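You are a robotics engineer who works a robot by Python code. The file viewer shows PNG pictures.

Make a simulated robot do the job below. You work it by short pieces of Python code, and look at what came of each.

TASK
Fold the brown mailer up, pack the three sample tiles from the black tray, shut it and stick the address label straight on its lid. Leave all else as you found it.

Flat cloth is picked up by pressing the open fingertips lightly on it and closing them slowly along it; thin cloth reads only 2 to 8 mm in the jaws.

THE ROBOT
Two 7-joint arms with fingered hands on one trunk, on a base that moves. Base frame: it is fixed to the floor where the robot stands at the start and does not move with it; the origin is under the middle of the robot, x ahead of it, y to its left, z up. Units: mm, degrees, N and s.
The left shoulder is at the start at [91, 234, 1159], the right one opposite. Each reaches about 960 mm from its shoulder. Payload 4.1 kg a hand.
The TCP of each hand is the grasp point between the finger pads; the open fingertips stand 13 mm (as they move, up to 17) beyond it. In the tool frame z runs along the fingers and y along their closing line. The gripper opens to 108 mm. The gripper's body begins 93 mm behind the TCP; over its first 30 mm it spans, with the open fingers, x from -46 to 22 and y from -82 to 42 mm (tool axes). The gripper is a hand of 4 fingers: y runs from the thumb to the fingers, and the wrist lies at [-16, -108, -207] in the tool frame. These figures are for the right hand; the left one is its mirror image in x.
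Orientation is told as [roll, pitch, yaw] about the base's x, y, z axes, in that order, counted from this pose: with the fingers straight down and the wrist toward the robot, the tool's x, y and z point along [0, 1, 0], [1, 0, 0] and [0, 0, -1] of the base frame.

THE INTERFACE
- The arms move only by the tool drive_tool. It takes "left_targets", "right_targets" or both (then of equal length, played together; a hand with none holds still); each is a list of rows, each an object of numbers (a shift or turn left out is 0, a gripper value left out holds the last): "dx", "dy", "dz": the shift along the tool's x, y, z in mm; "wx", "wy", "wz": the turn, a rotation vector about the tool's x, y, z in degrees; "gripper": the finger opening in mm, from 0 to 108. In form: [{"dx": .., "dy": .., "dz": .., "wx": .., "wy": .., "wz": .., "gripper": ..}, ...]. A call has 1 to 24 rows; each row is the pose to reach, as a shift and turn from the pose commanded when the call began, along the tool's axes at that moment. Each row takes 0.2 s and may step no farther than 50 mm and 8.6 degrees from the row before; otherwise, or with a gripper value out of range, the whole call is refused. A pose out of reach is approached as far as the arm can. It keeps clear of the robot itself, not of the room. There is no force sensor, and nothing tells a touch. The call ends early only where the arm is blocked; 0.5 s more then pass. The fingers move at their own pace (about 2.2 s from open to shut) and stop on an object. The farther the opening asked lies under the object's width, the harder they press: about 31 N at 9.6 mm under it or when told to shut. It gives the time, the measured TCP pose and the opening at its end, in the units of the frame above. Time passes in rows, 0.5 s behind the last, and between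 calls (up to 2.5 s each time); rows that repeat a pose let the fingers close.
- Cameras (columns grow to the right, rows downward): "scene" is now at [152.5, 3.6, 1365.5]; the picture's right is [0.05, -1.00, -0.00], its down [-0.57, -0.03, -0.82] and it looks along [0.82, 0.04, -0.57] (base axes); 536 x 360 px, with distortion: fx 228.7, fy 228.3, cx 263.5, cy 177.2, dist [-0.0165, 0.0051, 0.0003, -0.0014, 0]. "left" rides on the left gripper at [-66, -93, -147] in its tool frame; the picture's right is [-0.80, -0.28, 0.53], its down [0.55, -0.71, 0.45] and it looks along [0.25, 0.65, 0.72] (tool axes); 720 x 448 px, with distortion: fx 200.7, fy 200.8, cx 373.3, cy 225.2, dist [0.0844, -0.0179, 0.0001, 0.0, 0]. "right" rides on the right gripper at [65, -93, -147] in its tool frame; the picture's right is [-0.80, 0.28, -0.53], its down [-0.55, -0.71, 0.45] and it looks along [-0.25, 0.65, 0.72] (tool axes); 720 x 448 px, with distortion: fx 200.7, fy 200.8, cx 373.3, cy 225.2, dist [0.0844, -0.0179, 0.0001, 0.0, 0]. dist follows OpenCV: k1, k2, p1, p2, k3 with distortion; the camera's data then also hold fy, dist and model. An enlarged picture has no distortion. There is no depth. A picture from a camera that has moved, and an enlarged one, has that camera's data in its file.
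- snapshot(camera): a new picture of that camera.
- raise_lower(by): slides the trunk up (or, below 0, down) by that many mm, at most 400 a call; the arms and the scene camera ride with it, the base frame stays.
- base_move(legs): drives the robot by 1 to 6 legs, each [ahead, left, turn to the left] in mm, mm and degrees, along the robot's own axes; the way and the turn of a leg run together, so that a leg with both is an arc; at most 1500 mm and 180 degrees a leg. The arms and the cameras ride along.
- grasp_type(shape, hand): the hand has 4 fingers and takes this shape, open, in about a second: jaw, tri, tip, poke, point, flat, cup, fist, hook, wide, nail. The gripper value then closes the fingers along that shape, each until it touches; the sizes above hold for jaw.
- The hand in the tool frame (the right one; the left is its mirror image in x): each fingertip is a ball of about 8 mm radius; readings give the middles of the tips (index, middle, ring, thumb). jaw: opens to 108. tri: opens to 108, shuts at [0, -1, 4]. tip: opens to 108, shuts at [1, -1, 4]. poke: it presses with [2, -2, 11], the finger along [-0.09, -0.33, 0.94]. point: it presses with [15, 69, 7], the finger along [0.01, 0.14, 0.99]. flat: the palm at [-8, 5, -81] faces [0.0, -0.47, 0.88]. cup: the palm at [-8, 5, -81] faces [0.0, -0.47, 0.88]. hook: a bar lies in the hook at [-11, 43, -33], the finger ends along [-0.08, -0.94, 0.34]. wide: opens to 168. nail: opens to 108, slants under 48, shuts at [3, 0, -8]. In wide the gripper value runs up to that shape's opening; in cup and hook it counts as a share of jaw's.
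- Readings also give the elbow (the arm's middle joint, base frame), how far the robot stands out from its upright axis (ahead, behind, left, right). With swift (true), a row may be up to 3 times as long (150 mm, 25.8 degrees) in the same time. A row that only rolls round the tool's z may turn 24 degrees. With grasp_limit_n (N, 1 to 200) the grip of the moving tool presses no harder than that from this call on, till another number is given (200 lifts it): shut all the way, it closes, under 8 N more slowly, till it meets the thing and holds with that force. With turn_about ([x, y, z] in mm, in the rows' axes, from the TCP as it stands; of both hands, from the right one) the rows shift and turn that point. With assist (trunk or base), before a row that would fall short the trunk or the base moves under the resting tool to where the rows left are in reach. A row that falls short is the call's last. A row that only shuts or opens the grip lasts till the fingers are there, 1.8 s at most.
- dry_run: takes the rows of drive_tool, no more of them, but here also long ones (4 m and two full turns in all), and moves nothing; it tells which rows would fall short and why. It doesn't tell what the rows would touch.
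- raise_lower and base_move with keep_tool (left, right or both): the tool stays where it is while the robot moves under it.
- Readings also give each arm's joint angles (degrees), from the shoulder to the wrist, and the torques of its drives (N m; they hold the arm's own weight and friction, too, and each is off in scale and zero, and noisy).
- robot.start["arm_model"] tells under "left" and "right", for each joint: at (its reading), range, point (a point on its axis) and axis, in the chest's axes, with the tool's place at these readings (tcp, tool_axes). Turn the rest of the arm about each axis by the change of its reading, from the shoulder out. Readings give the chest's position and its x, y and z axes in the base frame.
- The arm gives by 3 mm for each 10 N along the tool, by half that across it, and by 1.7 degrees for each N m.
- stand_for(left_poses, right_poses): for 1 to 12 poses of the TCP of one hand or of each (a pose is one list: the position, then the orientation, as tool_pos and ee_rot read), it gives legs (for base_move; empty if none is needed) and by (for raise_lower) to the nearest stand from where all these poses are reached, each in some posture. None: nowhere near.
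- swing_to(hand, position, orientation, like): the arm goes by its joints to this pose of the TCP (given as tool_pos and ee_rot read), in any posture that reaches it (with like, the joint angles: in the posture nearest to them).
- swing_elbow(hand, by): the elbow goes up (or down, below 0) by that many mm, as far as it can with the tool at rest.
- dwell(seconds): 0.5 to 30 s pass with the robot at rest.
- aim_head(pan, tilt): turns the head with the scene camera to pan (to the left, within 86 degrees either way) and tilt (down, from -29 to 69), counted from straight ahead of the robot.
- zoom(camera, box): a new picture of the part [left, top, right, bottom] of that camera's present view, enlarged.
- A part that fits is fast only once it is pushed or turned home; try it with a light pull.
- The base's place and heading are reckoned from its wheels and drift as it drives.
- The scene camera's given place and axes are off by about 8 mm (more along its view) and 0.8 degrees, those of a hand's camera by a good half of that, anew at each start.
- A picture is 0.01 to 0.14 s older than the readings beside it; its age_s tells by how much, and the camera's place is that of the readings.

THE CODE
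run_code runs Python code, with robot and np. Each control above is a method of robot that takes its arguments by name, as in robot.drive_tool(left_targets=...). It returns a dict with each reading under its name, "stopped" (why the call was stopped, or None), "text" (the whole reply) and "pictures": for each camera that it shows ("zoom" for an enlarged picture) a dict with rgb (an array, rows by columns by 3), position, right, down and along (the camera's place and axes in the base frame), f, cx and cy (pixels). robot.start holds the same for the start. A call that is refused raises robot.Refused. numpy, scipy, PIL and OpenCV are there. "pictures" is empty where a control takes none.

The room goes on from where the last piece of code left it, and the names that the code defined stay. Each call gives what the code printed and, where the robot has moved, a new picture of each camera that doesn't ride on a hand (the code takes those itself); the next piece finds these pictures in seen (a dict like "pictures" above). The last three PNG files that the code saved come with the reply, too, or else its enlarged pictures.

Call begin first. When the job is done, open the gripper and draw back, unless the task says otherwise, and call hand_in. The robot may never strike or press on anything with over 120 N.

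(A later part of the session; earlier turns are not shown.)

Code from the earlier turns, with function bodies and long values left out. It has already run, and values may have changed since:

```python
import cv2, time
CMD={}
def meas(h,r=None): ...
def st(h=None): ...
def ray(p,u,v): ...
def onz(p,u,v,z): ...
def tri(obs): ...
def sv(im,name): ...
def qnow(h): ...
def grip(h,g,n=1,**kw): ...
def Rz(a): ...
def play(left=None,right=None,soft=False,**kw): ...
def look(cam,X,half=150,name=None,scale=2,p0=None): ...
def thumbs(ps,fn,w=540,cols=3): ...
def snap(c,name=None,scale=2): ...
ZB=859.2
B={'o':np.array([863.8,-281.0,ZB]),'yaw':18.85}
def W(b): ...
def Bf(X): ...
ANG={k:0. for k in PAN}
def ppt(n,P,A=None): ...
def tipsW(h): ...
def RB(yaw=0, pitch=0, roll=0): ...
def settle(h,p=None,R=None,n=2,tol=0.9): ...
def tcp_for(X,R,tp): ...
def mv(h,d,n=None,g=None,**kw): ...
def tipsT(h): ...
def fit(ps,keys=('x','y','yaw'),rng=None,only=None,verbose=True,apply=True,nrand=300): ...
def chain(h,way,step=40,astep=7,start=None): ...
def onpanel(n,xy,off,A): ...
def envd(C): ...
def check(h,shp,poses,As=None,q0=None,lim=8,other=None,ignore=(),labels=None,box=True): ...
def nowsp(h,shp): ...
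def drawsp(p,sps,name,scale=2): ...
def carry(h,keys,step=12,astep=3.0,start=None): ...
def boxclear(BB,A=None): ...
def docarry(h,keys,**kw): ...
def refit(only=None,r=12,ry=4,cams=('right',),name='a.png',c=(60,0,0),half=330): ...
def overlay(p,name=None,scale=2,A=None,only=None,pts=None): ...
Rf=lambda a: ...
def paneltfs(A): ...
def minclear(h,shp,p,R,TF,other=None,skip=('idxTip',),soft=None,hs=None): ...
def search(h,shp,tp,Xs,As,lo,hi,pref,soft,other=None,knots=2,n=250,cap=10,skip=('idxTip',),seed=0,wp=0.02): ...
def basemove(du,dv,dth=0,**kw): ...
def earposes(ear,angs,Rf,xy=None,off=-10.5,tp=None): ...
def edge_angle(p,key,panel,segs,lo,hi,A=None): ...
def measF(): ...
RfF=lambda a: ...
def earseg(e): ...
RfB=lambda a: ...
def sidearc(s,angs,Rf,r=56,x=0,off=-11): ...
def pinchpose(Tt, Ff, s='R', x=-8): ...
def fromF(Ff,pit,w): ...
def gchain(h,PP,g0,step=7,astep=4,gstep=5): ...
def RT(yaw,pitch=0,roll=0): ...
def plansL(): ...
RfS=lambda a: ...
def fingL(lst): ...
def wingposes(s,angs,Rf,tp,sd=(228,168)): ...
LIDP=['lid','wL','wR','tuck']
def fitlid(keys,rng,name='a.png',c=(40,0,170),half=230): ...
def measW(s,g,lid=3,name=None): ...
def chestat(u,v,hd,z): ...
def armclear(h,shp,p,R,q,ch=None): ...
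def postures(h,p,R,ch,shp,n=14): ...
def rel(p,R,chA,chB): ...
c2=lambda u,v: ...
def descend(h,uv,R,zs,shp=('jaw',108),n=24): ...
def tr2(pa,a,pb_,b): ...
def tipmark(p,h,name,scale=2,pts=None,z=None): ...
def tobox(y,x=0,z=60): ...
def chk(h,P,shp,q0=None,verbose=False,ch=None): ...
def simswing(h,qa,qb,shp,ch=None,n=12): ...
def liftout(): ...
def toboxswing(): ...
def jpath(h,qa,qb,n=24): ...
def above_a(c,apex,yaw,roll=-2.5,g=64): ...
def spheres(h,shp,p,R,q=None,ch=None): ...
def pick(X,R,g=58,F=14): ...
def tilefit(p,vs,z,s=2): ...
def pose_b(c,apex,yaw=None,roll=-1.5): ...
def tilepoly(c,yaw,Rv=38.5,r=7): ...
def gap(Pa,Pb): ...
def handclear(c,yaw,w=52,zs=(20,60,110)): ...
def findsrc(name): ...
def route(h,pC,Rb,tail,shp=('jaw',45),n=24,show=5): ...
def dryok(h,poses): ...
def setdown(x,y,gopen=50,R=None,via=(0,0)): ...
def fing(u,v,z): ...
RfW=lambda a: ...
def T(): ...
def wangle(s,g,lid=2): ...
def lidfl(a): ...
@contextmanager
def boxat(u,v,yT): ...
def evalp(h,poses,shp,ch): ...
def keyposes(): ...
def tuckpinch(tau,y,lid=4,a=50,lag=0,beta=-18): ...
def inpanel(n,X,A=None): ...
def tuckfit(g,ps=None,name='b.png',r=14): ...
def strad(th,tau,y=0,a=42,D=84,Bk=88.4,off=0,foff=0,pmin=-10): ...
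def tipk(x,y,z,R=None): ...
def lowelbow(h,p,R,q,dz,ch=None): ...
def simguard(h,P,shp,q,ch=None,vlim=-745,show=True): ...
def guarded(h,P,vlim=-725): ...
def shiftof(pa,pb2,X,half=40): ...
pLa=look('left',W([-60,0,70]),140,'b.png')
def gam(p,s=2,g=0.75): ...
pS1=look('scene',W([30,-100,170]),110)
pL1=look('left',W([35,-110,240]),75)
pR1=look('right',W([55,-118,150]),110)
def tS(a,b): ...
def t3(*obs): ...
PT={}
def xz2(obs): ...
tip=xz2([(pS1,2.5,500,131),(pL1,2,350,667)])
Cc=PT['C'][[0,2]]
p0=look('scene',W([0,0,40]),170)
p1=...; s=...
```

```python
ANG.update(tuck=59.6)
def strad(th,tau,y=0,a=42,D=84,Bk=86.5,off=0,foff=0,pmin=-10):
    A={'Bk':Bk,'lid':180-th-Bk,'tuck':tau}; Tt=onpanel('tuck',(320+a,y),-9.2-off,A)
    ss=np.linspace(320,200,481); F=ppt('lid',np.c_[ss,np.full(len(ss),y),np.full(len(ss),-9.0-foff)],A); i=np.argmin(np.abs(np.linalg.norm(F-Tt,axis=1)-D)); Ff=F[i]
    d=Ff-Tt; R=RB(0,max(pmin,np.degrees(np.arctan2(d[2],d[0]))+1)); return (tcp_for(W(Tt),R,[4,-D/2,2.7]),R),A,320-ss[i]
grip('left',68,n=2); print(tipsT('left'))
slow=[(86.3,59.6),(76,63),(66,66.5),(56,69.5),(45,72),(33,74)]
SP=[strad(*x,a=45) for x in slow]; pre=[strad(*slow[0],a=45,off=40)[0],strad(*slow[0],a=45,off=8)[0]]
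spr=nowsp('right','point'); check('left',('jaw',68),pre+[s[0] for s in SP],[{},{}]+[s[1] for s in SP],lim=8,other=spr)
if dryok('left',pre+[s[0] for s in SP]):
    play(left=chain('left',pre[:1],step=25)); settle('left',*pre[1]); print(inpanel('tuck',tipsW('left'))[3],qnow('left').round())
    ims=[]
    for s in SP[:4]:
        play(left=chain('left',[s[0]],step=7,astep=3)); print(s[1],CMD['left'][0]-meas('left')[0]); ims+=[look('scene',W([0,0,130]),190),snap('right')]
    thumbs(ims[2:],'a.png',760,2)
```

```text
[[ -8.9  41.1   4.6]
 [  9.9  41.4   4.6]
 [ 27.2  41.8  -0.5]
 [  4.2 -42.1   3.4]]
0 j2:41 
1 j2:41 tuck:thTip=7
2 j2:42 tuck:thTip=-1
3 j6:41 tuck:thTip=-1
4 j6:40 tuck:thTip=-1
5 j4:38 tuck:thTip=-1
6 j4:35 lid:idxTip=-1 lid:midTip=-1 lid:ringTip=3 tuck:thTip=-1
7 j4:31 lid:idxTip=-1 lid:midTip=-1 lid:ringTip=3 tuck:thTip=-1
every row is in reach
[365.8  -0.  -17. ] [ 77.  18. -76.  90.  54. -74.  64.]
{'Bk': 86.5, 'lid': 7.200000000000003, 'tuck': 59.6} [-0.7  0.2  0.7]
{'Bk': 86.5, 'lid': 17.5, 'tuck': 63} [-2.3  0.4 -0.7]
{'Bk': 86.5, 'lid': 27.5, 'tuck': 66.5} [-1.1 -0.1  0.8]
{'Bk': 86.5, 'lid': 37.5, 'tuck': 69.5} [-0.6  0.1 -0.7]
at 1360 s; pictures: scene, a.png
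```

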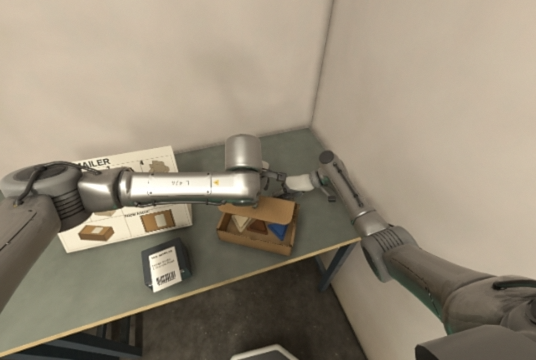

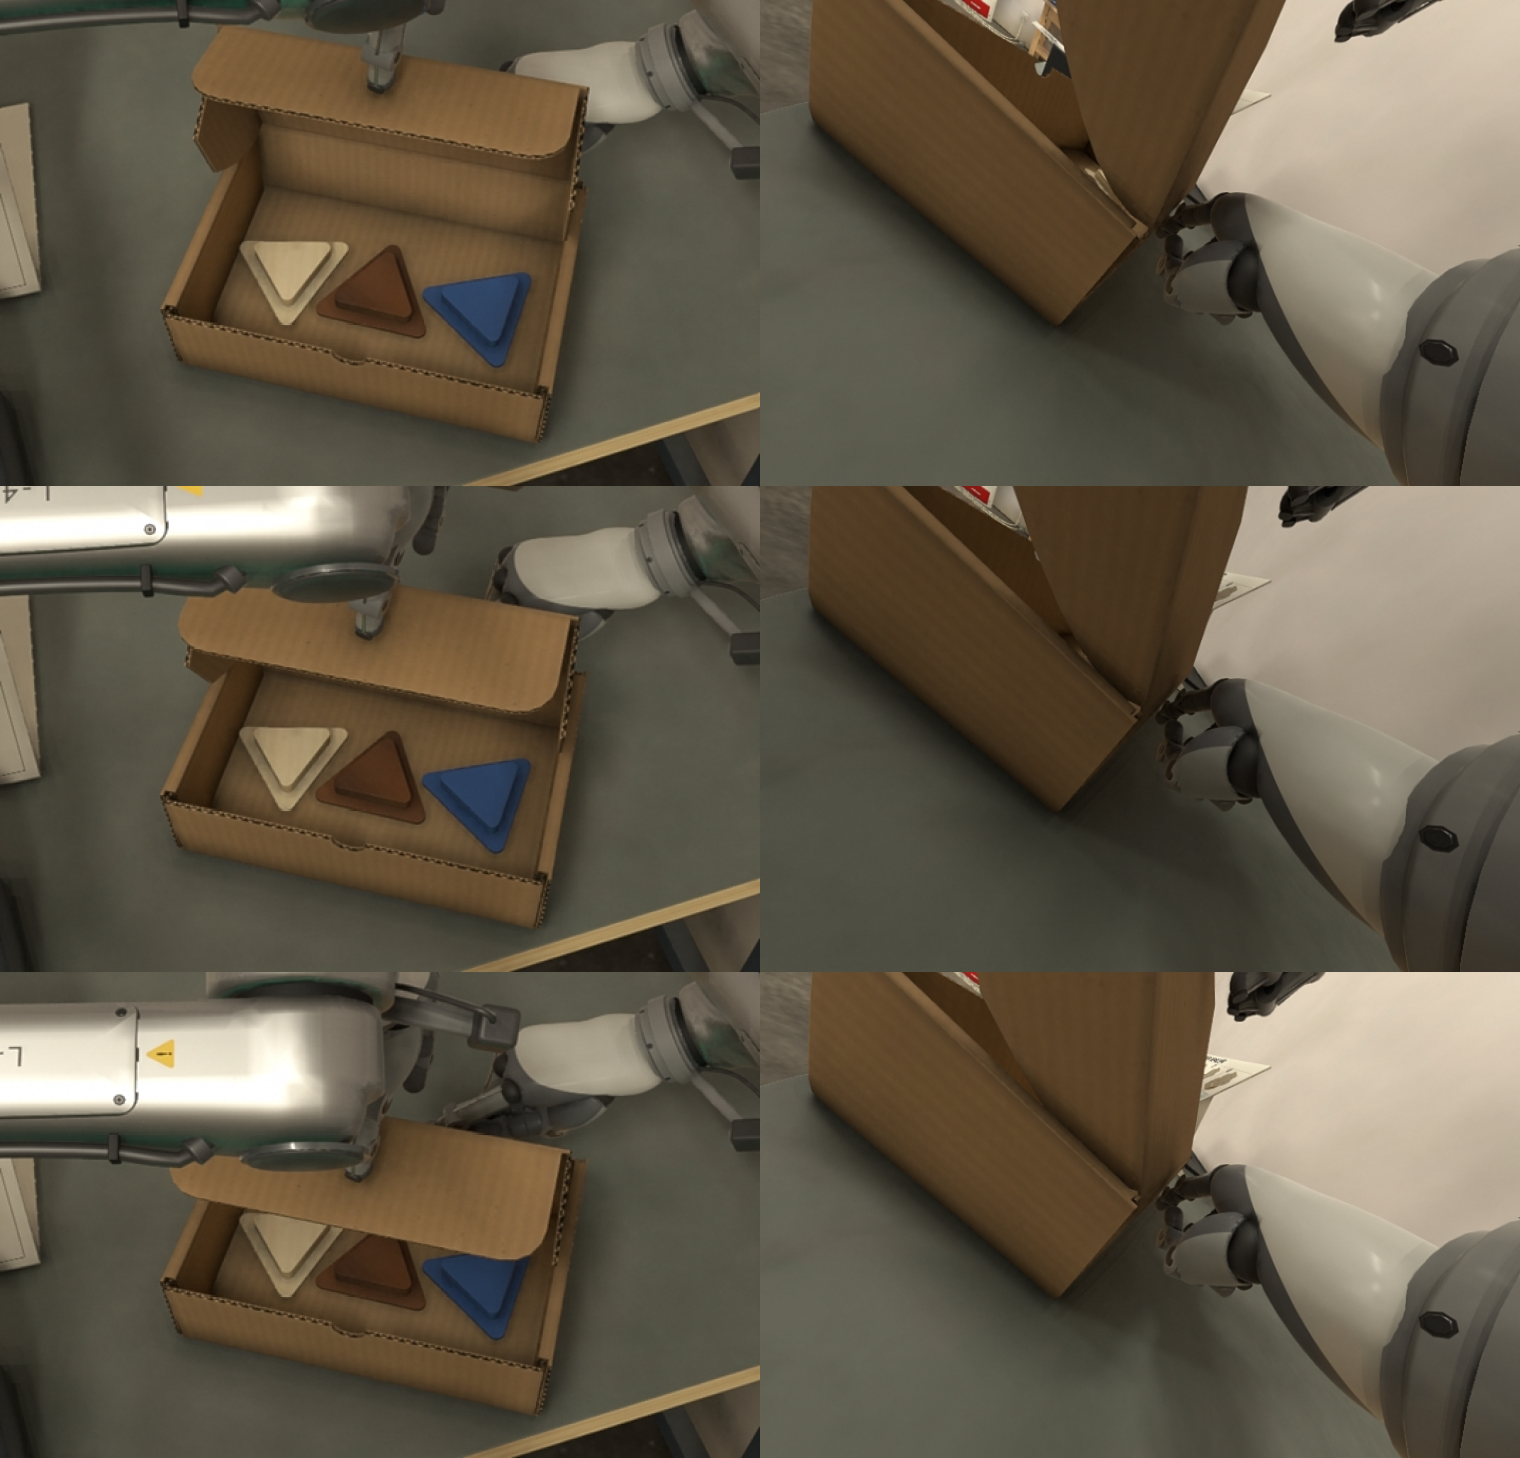

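```python
def statefit(th,tau,r=(5,8)):
    ANG.update(Bk=86.5,lid=93.5-th,tuck=tau); ps=[look('scene',W([-20,0,120]),170),snap('left'),snap('right')]
    fit(ps,('lid','tuck'),{'lid':r[0],'tuck':r[1]},only=LIDP); print('theta',93.5-ANG['lid'],'thumb',inpanel('tuck',tipsW('left'))[3],'fingers',inpanel('lid',tipsW('left'))[:2].ravel())
    o=LIDP+['F','rimL','rimR']; overlay(ps[0],'a.png',2.2,only=o); overlay(ps[1],'b.png',2,only=o); overlay(ps[2],'c.png',1.6,only=o); return ps
ps=statefit(56,69.5)
```

```text
fit {'lid': 39.9, 'tuck': 64.1} score 324 of 1030 T [ 689.9 -426.3  859.2]
theta 53.599999999999994 thumb [359.3   0.1 -10.2] fingers [284.6 -12.8 -25.7 284.4   6.  -26. ]
at 1360 s; pictures: a.png, b.png, c.png
```

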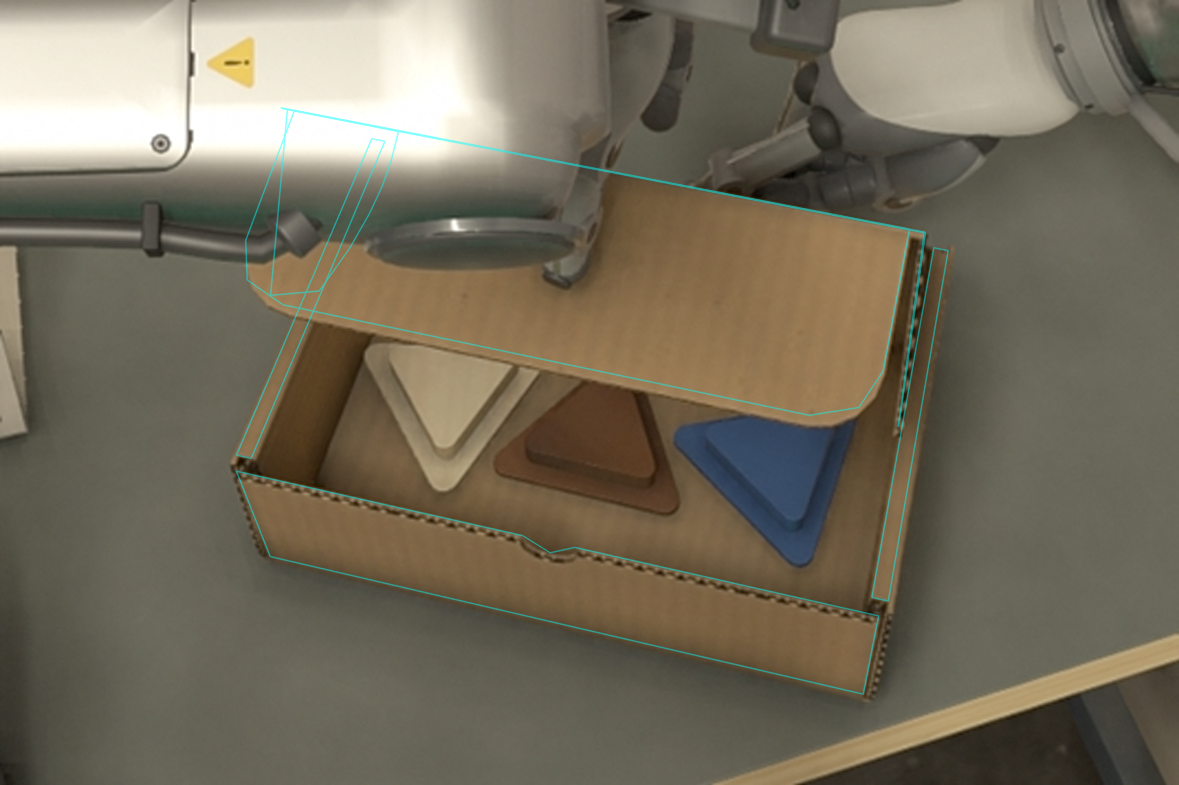

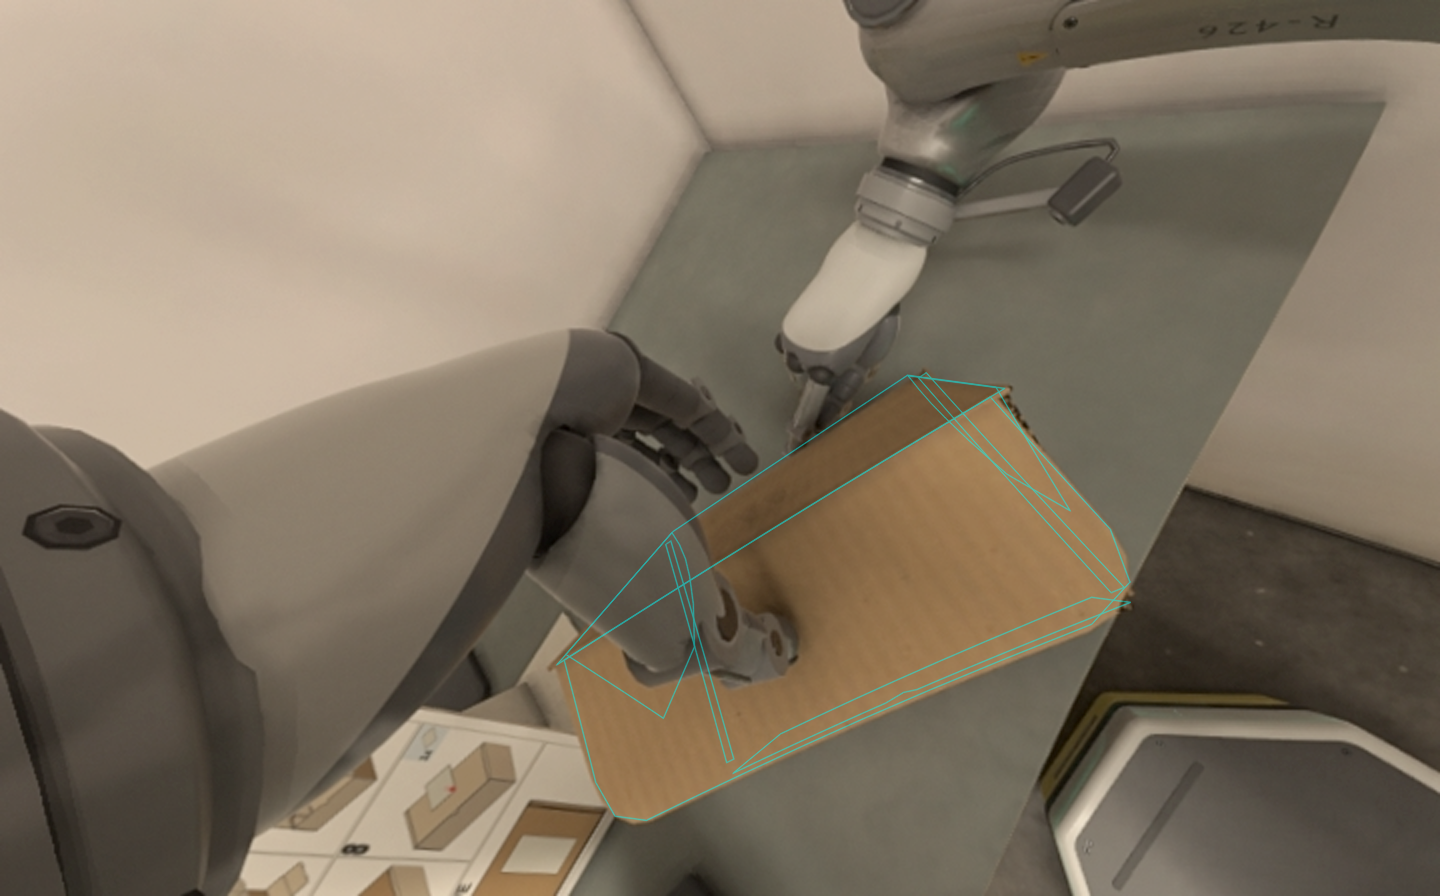

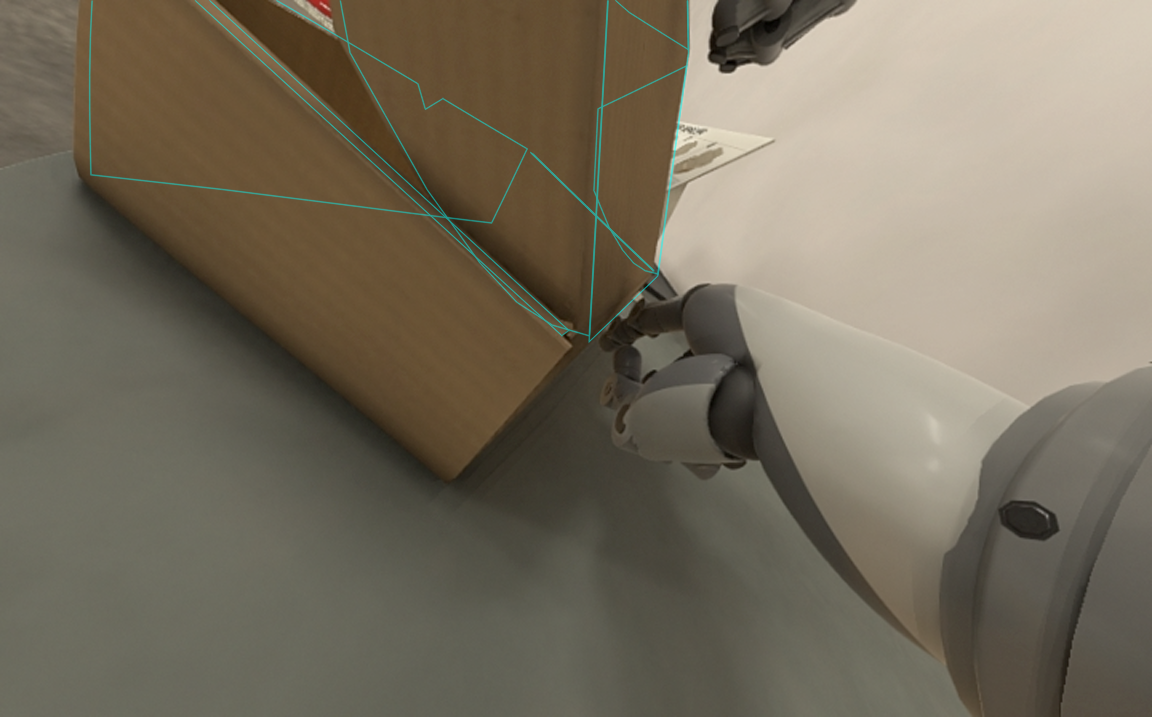

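```python
def statefit(th,tau,r=(5,8),bk=88):
    ANG.update(Bk=bk,lid=180-bk-th,tuck=tau); ps=[look('scene',W([-20,0,110]),170),snap('left'),snap('right')]
    fit(ps,('Bk','lid','tuck'),{'Bk':2.5,'lid':r[0],'tuck':r[1]},only=LIDP); print('theta',180-ANG['Bk']-ANG['lid'],'thumb',inpanel('tuck',tipsW('left'))[3],'fingers',inpanel('lid',tipsW('left'))[:2].ravel())
    o=LIDP+['F','rimL','rimR']; overlay(ps[0],'a.png',2.2,only=o); overlay(ps[1],'b.png',2,only=o); overlay(ps[2],'c.png',1.6,only=o); return ps
for x in [(46,72),(36,75)]:
    play(left=chain('left',[strad(*x,a=45,Bk=87.5)[0]],step=7,astep=3)); print(CMD['left'][0]-meas('left')[0],Bf(tipsW('right'))[0])
ps=statefit(34,74)
```

```text
[-0.4 -1.3  0.7] [89.7 -3.8 44.4]
[-1.3 -1.   1.2] [89.4 -3.5 44.6]
fit {'Bk': 88.7, 'lid': 58.6, 'tuck': 70.1} score 332 of 1012 T [ 689.9 -426.3  859.2]
theta 32.67499999999999 thumb [355.8   1.4  -8.5] fingers [270.  -11.6 -14.9 269.8   7.2 -15.2]
at 1363 s; pictures: scene, a.png, b.png, c.png
```

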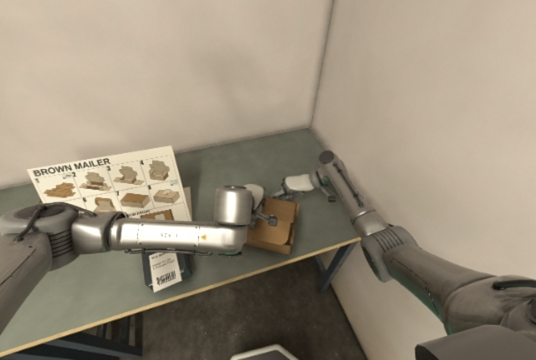

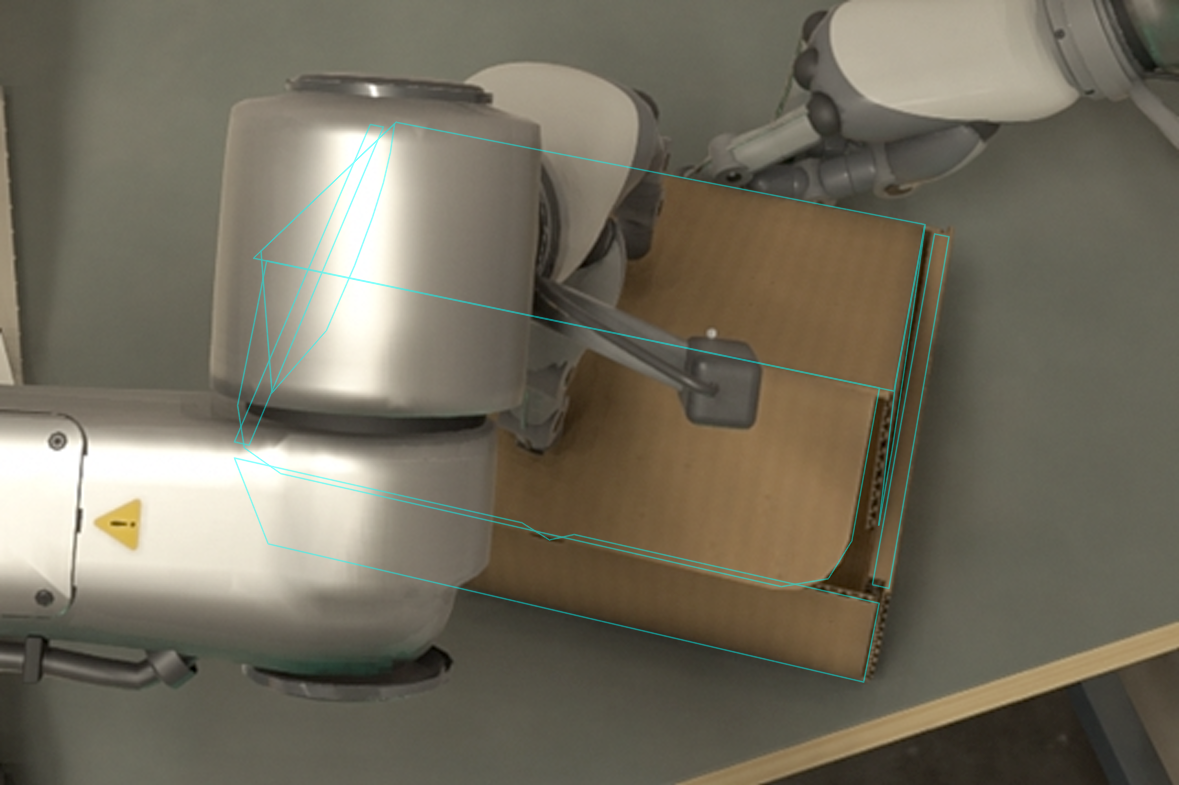

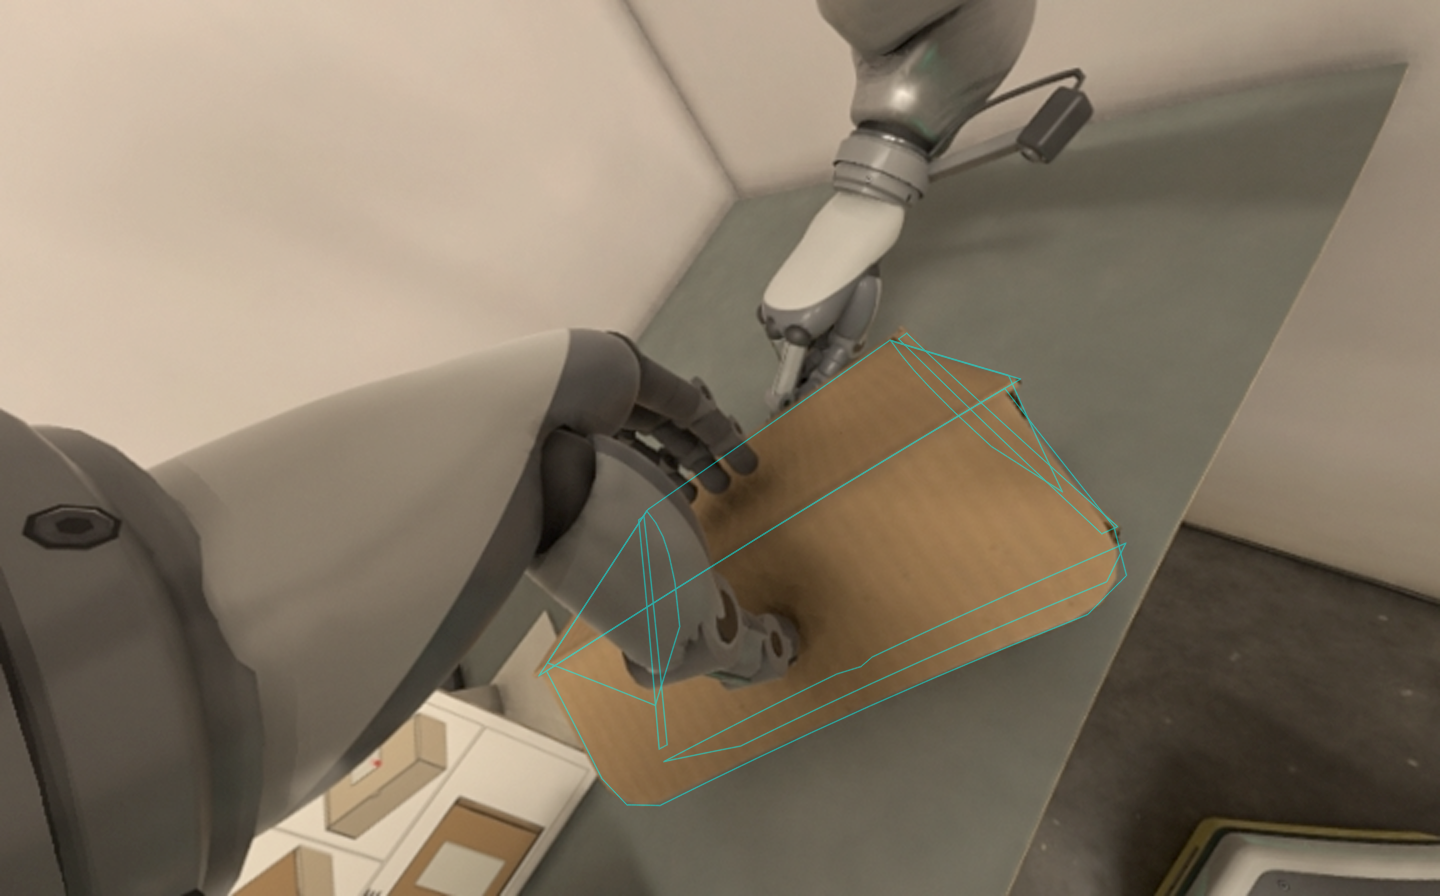

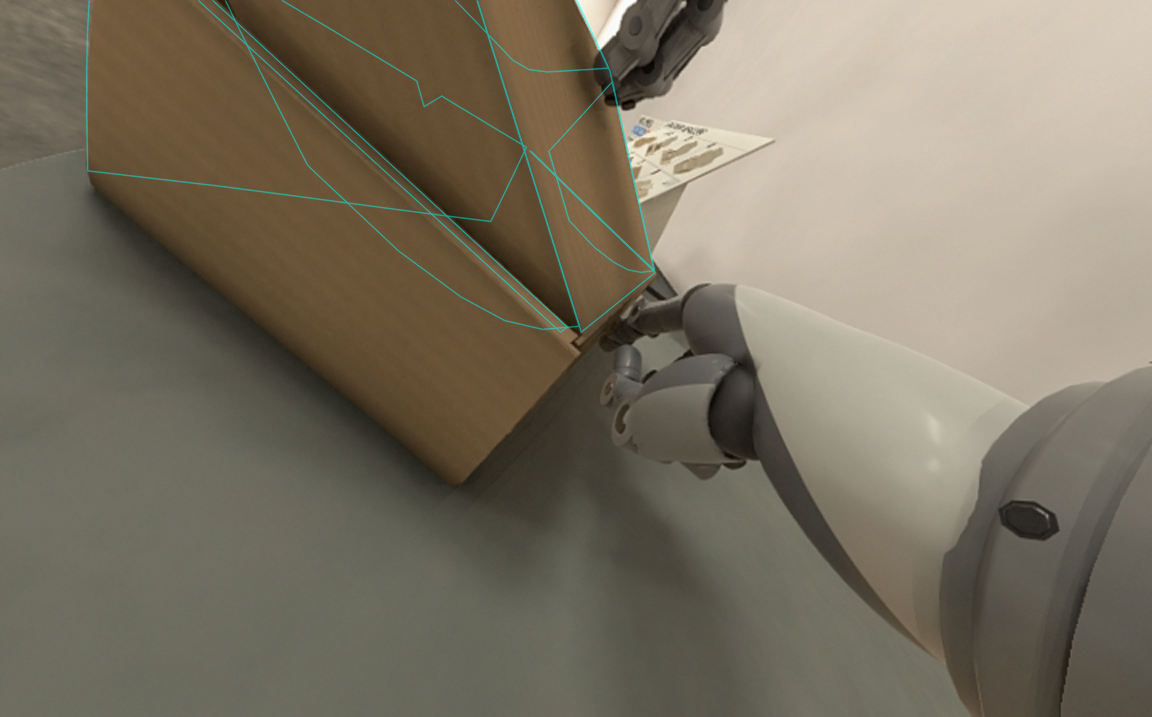

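```python
play(left=chain('left',[strad(46,69,a=41,Bk=88)[0],strad(58,62,a=43,Bk=87.5)[0],strad(66,60,a=45,Bk=87,off=12)[0]],step=9,astep=3)); grip('left',60,n=2); print(tipsT('left'))
ps=[look('scene',W([0,0,100]),190),snap('left'),snap('right')]; fit(ps,('x','y','yaw'),{'x':4,'y':3,'yaw':1.5},only=['base','soL','soR','rimL','rimR','F']); print(Bf(tipsW('right'))[0])
ps=statefit(57,60,r=(10,5),bk=87)
```

```text
[[ -9.2  36.8   3.4]
 [ 10.2  38.    3.6]
 [ 27.3  39.3   0.1]
 [  4.  -38.    2.8]]
fit {'x': 785.2, 'y': -217.0, 'yaw': -14.7} score 318 of 665 T [ 692.7 -428.6  859.2]
[86.  -3.5 44.2]
fit {'Bk': 89.2, 'lid': 36.0, 'tuck': 57.0} score 421 of 944 T [ 692.7 -428.6  859.2]
theta 54.787499999999994 thumb [327.6   0.6 -39.3] fingers [303.7 -13.2 -67.3 302.7   6.2 -68.1]
at 1367 s; pictures: scene, a.png, b.png, c.png
```

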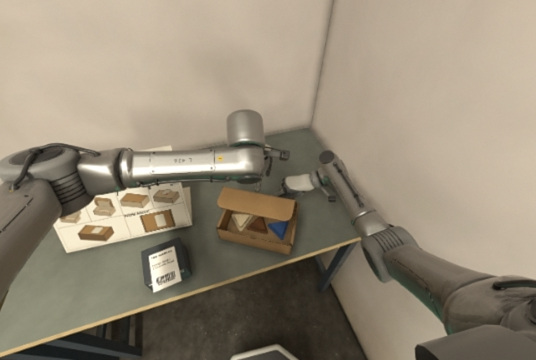

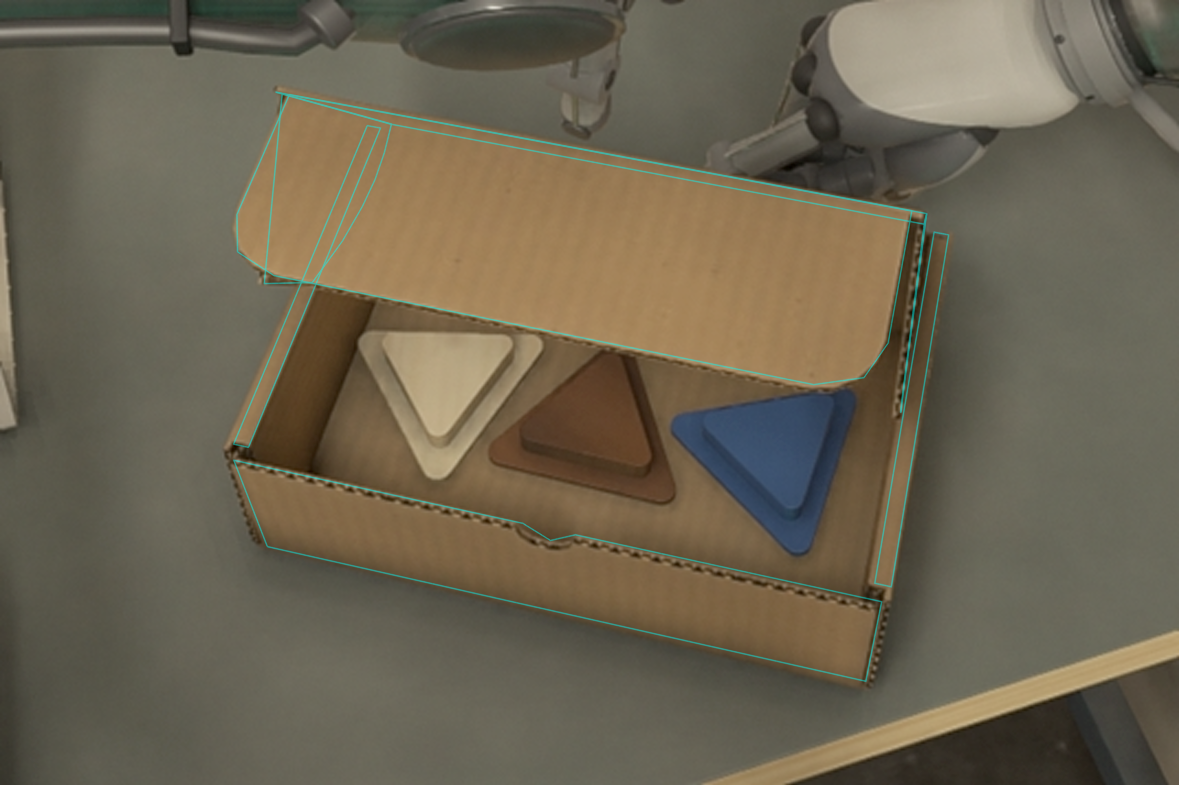

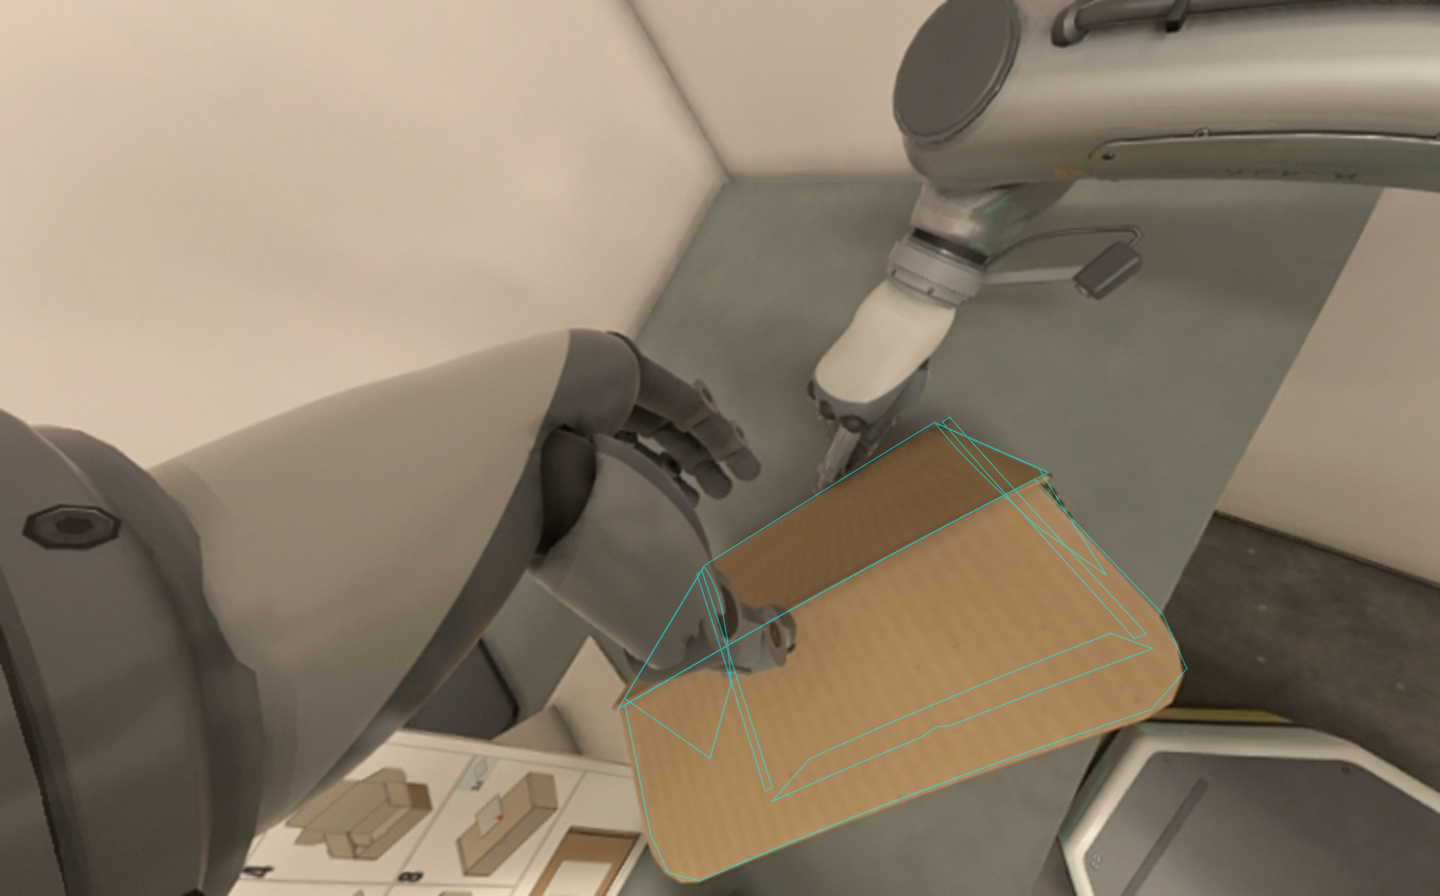

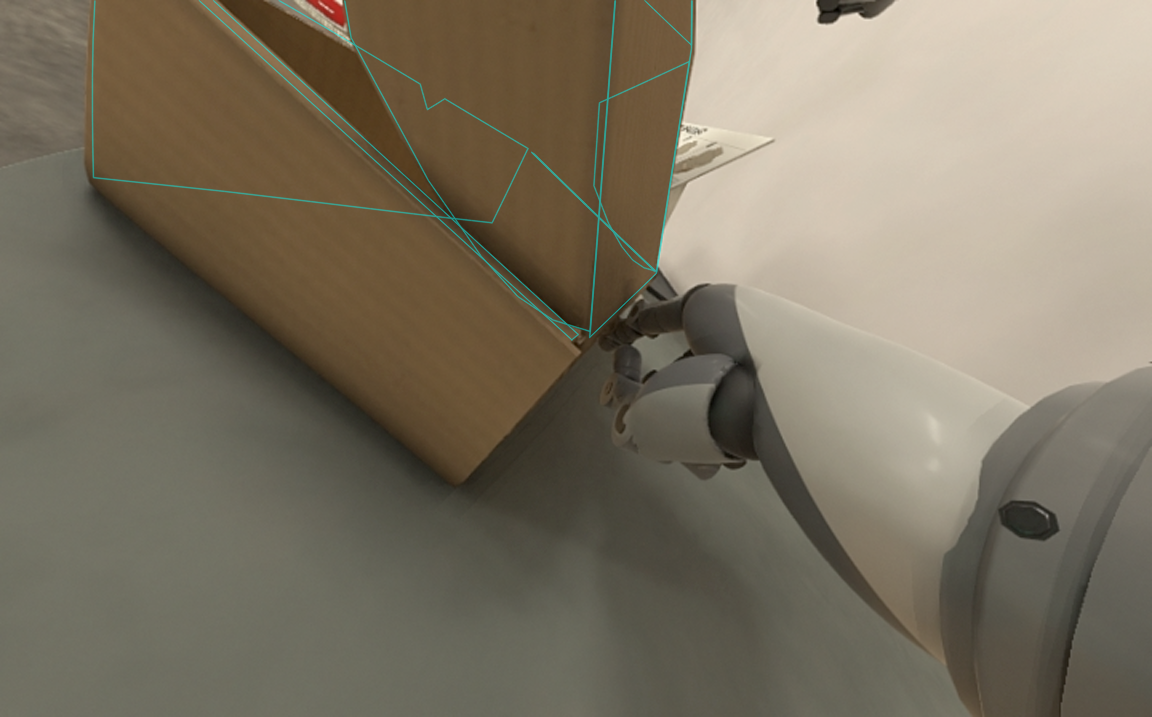

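```python
for n in ['strad','statefit','press','play','chain','settle','look','overlay','grip','go','hold','tipmark']:
    try:
        print(findsrc(n))
    except Exception as e:
        print(n,'ERR',e)
print(B, ANG)
st()
```

```text
p.full(len(ss),y),np.full(len(ss),-11.-foff)],A); i=np.argmin(np.abs(np.linalg.norm(F-Tt,axis=1)-D)); Ff=F[i]\n    d=Ff-Tt; R=RB(0,max(pmin,np.degrees(np.arctan2(d[2],d[0]))+1)); return (tcp_for(W(Tt),R,[4,-D/2,2.7]),R),A,320-ss[i]\n"), ('code214', "def strad(th,tau,y=0,a=42,D=84,Bk=86.5,off=0,foff=0,pmin=-10):\n    A={'Bk':Bk,'lid':180-th-Bk,'tuck':tau}; Tt=onpanel('tuck',(320+a,y),-9.2-off,A)\n    ss=np.linspace(320,200,481); F=ppt('lid',np.c_[ss,np.full(len(ss),y),np.full(len(ss),-9.0-foff)],A); i=np.argmin(np.abs(np.linalg.norm(F-Tt,axis=1)-D)); Ff=F[i]\n    d=Ff-Tt; R=RB(0,max(pmin,np.degrees(np.arctan2(d[2],d[0]))+1)); return (tcp_for(W(Tt),R,[4,-D/2,2.7]),R),A,320-ss[i]\n")]
[('code215', "def statefit(th,tau,r=(5,8)):\n    ANG.update(Bk=86.5,lid=93.5-th,tuck=tau); ps=[look('scene',W([-20,0,120]),170),snap('left'),snap('right')]\n    fit(ps,('lid','tuck'),{'lid':r[0],'tuck':r[1]},only=LIDP); print('theta',93.5-ANG['lid'],'thumb',inpanel('tuck',tipsW('left'))[3],'fingers',inpanel('lid',tipsW('left'))[:2].ravel())\n    o=LIDP+['F','rimL','rimR']; overlay(ps[0],'a.png',2.2,only=o); overlay(ps[1],'b.png',2,only=o); overlay(ps[2],'c.png',1.6,only=o); return ps\n"), ('code216', "def statefit(th,tau,r=(5,8),bk=88):\n    ANG.update(Bk=bk,lid=180-bk-th,tuck=tau); ps=[look('scene',W([-20,0,110]),170),snap('left'),snap('right')]\n    fit(ps,('Bk','lid','tuck'),{'Bk':2.5,'lid':r[0],'tuck':r[1]},only=LIDP); print('theta',180-ANG['Bk']-ANG['lid'],'thumb',inpanel('tuck',tipsW('left'))[3],'fingers',inpanel('lid',tipsW('left'))[:2].ravel())\n    o=LIDP+['F','rimL','rimR'];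 overlay(ps[0],'a.png',2.2,only=o); overlay(ps[1],'b.png',2,only=o); overlay(ps[2],'c.png',1.6,only=o); return ps\n")]
[('code31', "def press(h,F=12,step=1.5,maxd=25,d=(0,0,-1),verbose=False):\n    t0=tq(h); d=np.array(d,float)\n    for i in range(int(maxd/step)):\n        mv(h,d*step); f=fB(h,t0)\n        if verbose: print(Bf(meas(h)[0]),f)\n        if f@d>F: break\n    print('press',h,Bf(meas(h)[0]),'cmd',Bf(CMD[h][0]),'f',f,'tips z',Bf(tipsW(h))[:,2]); return f\n")]
[('code2', "def play(left=None,right=None,**kw):\n    P={k:list(v) for k,v in (('left',left),('right',right)) if v}\n    n=max(len(v) for v in P.values())\n    for k in P: P[k]+= [P[k][-1]]*(n-len(P[k]))\n    for i in range(0,n,24):\n        args={k+'_targets':rows_of(k,P[k][i:i+24]) for k in P}\n        r=upd(robot.drive_tool(**args,**kw))\n        for k in P:\n            q=P[k][i:i+24][-1]; CMD[k]=(np.array(q[0],float),q[1])\n        if r['stopped']:\n            print('STOPPED',r['stopped']); print(r['text'][:600]); \n            for k in P: sync(k)\n            return r\n    return r\n"), ('code16', "def play(left=None,right=None,soft=False,**kw):\n    P={k:list(v) for k,v in (('left',left),('right',right)) if v}\n    n=max(len(v) for v in P.values())\n    for k in P: P[k]+= [P[k][-1]]*(n-len(P[k]))\n    for i in range(0,n,24):\n        args={k+'_targets':rows_of(k,P[k][i:i+24]) for k in P}\n        r=upd(robot.drive_tool(**args,**kw))\n        for k in P:\n            q=P[k][i:i+24][-1]; CMD[k]=(np.array(q[0],float),q[1])\n        ex=extra(r)\n        if r['stopped'] or any('reach' in l or 'short' in l or 'block' in l for l in ex):\n            print('STOPPED',r['stopped'],ex,'chunk',i)\n            for k in P: print(k,'wanted',CMD[k][0],'is',meas(k)[0]); sync(k)\n            if not soft: raise Short()\n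            return r\n        elif ex: print(ex)\n    return r\n")]
[('code39', 'def chain(h,way,step=40,astep=7,start=None):\n    out=[]; s=start or CMD[h]\n    for w in way:\n        out+=path(h,w[0],w[1],w[2] if len(w)>2 else None,step,astep,start=s); s=out[-1]\n    return out\n')]
[('code25', 'def settle(h,p=None,R=None,n=2,tol=0.9):\n    p=CMD[h][0].copy() if p is None else np.array(p,float); R=CMD[h][1].copy() if R is None else R\n    for i in range(n):\n        sync(h)\n        if np.linalg.norm(CMD[h][0]-p)<tol and i>0: break\n        go(h,p,R)\n')]
[('code19', "def look(cam,X,half=150,name=None,scale=2,p0=None):\n    p0=p0 or snap(cam); X=np.array(X,float); H,W=p0['rgb'].shape[:2]\n    pts=X+half*np.array([[1,0,0],[-1,0,0],[0,1,0],[0,-1,0],[0,0,.5],[0,0,-.5]])\n    uv=proj(p0,pts); lo=uv.min(0); hi=uv.max(0); c=(lo+hi)/2; w=max(hi[0]-lo[0],(hi[1]-lo[1])*W/H,W/6)/2; hh=w*H/W\n    w=min(w,W/2);hh=min(hh,H/2)\n    c=np.clip(c,[w,hh],[W-w,H-hh])\n    p=zoom(cam,[c[0]-w,c[1]-hh,c[0]+w,c[1]+hh],name,scale); p['cam']=cam\n    return p\n")]
[('code24', "def overlay(p,name=None,scale=2,A=None,only=None,pts=None):\n    im=cv2.resize(p['rgb'],None,fx=scale,fy=scale,interpolation=cv2.INTER_CUBIC)\n    im=np.clip(255*(im/255.)**0.8,0,255).astype(np.uint8); ov=im.copy()\n    for n in (only if only is not None else PAN):\n        P=ppt(n,PAN[n][3],A); P=np.vstack([P,P[:1]]); P=np.vstack([np.linspace(a,b,6) for a,b in zip(P[:-1],P[1:])])\n        X=W(P)\n        if ((X-p['position'])@p['along']).min()<15: continue\n        uv=(proj(p,X)+.5)*scale-.5\n        cv2.polylines(ov,[np.clip(uv*16,-1e6,1e6).astype(np.int32)],False,(0,255,255),1,cv2.LINE_AA,4)\n    for X in (pts if pts is not None else []):\n        uv=(proj(p,X)[0]+.5)*scale-.5; cv2.circle(ov,tuple(int(a) for a in uv),4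,(255,0,0),1,cv2.LINE_AA)\n    im=cv2.addWeighted(im,.45,ov,.55,0)\n    if name: sv(im,name)\n    return im\n"), ('code56', "def overlay(p,name=None,scale=2,A=None,only=None,pts=None):\n    im=cv2.resize(p['rgb'],None,fx=scale,fy=scale,interpolation=cv2.INTER_CUBIC)\n    im=np.clip(255*(im/255.)**0.8,0,255).astype(np.uint8); ov=im.copy()\n    for n in (only if only is not None else PAN):\n        P=ppt(n,PAN[n][3],A); P=np.vstack([P,P[:1]]); P=np.vstack([np.linspace(a,b,8) for a,b in zip(P[:-1],P[1:])])\n        X=W(P); C=(X-p['position'])@Rc(p); ok=(C[:,2]>10)&(np.hypot(C[:,0],C[:,1])<2.3*C[:,2])\n        uv=((projf(p,X)[0]+.5)*scale-.5)*16\n        for i in range(len(X)-1):\n            if ok[i] and ok[i+1]: cv2.line(ov,tuple(int(a) for a in uv[i]),tuple(int(a) for a in uv[i+1]),(0,255,255),1,cv2.LINE_AA,4)\n    for X in (pts if pts is not None else []):\n        uv=(proj(p,X)[0]+.5)*scale-.5; cv2.circle(ov,tuple(int(a) for a in uv),4,(255,0,0),1,cv2.LINE_AA)\n    im=cv2.addWeighted(im,.5,ov,.5,0)\n    if name: sv(im,name)\n    return im\n")]
[('code13', 'def grip(h,g,n=1,**kw):\n    p,R=CMD[h]; return play(**{h:[(p,R,g)]*n},**kw)\n')]
[('code2', 'def go(h,p=None,R=None,g=None,step=40,astep=7,n=None,**kw):\n    return play(**{h:path(h,p,R,g,step,astep,n)},**kw)\n')]
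[('code38', "def hold(h,b,R,tp,F=10,above=40,z0=15):\n    go(h,tcp_for(W([b[0],b[1],above]),R,tp),R,step=30,astep=6)\n    settle(h,tcp_for(W([b[0],b[1],z0+6]),R,tp),R); mv(h,[0,0,-3])\n    t=tq(h); S['t0'+h]=t\n    return press(h,F,step=2,maxd=30)\n")]
[('code124', "def tipmark(p,h,name,scale=2,pts=None,z=None):\n    im=cv2.resize(p['rgb'],None,fx=scale,fy=scale,interpolation=cv2.INTER_CUBIC); im=np.clip(255*(im/255.)**0.75,0,255).astype(np.uint8)\n    T=tipsW(h)\n    for t in T:\n        uv=(proj(p,t)[0]+.5)*scale-.5; cv2.circle(im,tuple(int(a) for a in uv),4,(255,0,0),1,cv2.LINE_AA)\n        if z is not None:\n            C=np.array([[t[0]+8*np.cos(a),t[1]+8*np.sin(a),z] for a in np.linspace(0,2*np.pi,25)]); uv=((proj(p,C)+.5)*scale-.5).astype(np.int32); cv2.polylines(im,[uv],True,(0,255,255),1,cv2.LINE_AA)\n    for X in (pts if pts is not None else []):\n        uv=(proj(p,X)[0]+.5)*scale-.5; cv2.circle(im,tuple(int(a) for a in uv),4,(0,255,0),1,cv2.LINE_AA)\n    sv(im,name)\n")]
{'o': array([ 785.2, -217. ,  859.2]), 'yaw': np.float64(-14.686196526243188)} {'base': 0.0, 'F': 86.8, 'Bk': np.float64(89.2125), 'lid': np.float64(36.0), 'tuck': np.float64(57.025), 'eFL': 90, 'eBL': 90, 'wL': 90, 'soL': 90, 'rimL': 90, 'siL': 90, 'eFR': 90, 'eBR': 90, 'wR': 87.5, 'soR': 90, 'rimR': 90, 'siR': 90}
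left pos [ 802.7 -225.4 1103.6] rot [  0.1   9.9 -15.1] w 59.8 | cmd-meas [-2.7  0.8  1.3] t 1367.1
right pos [ 882.9 -305.8  878.4] rot [ -2.1 -21.7  90.1] w 0.0 | cmd-meas [-0.1 -1.1 -1.5] t 1367.1
at 1367 s; pictures: none, as the robot has not moved
```

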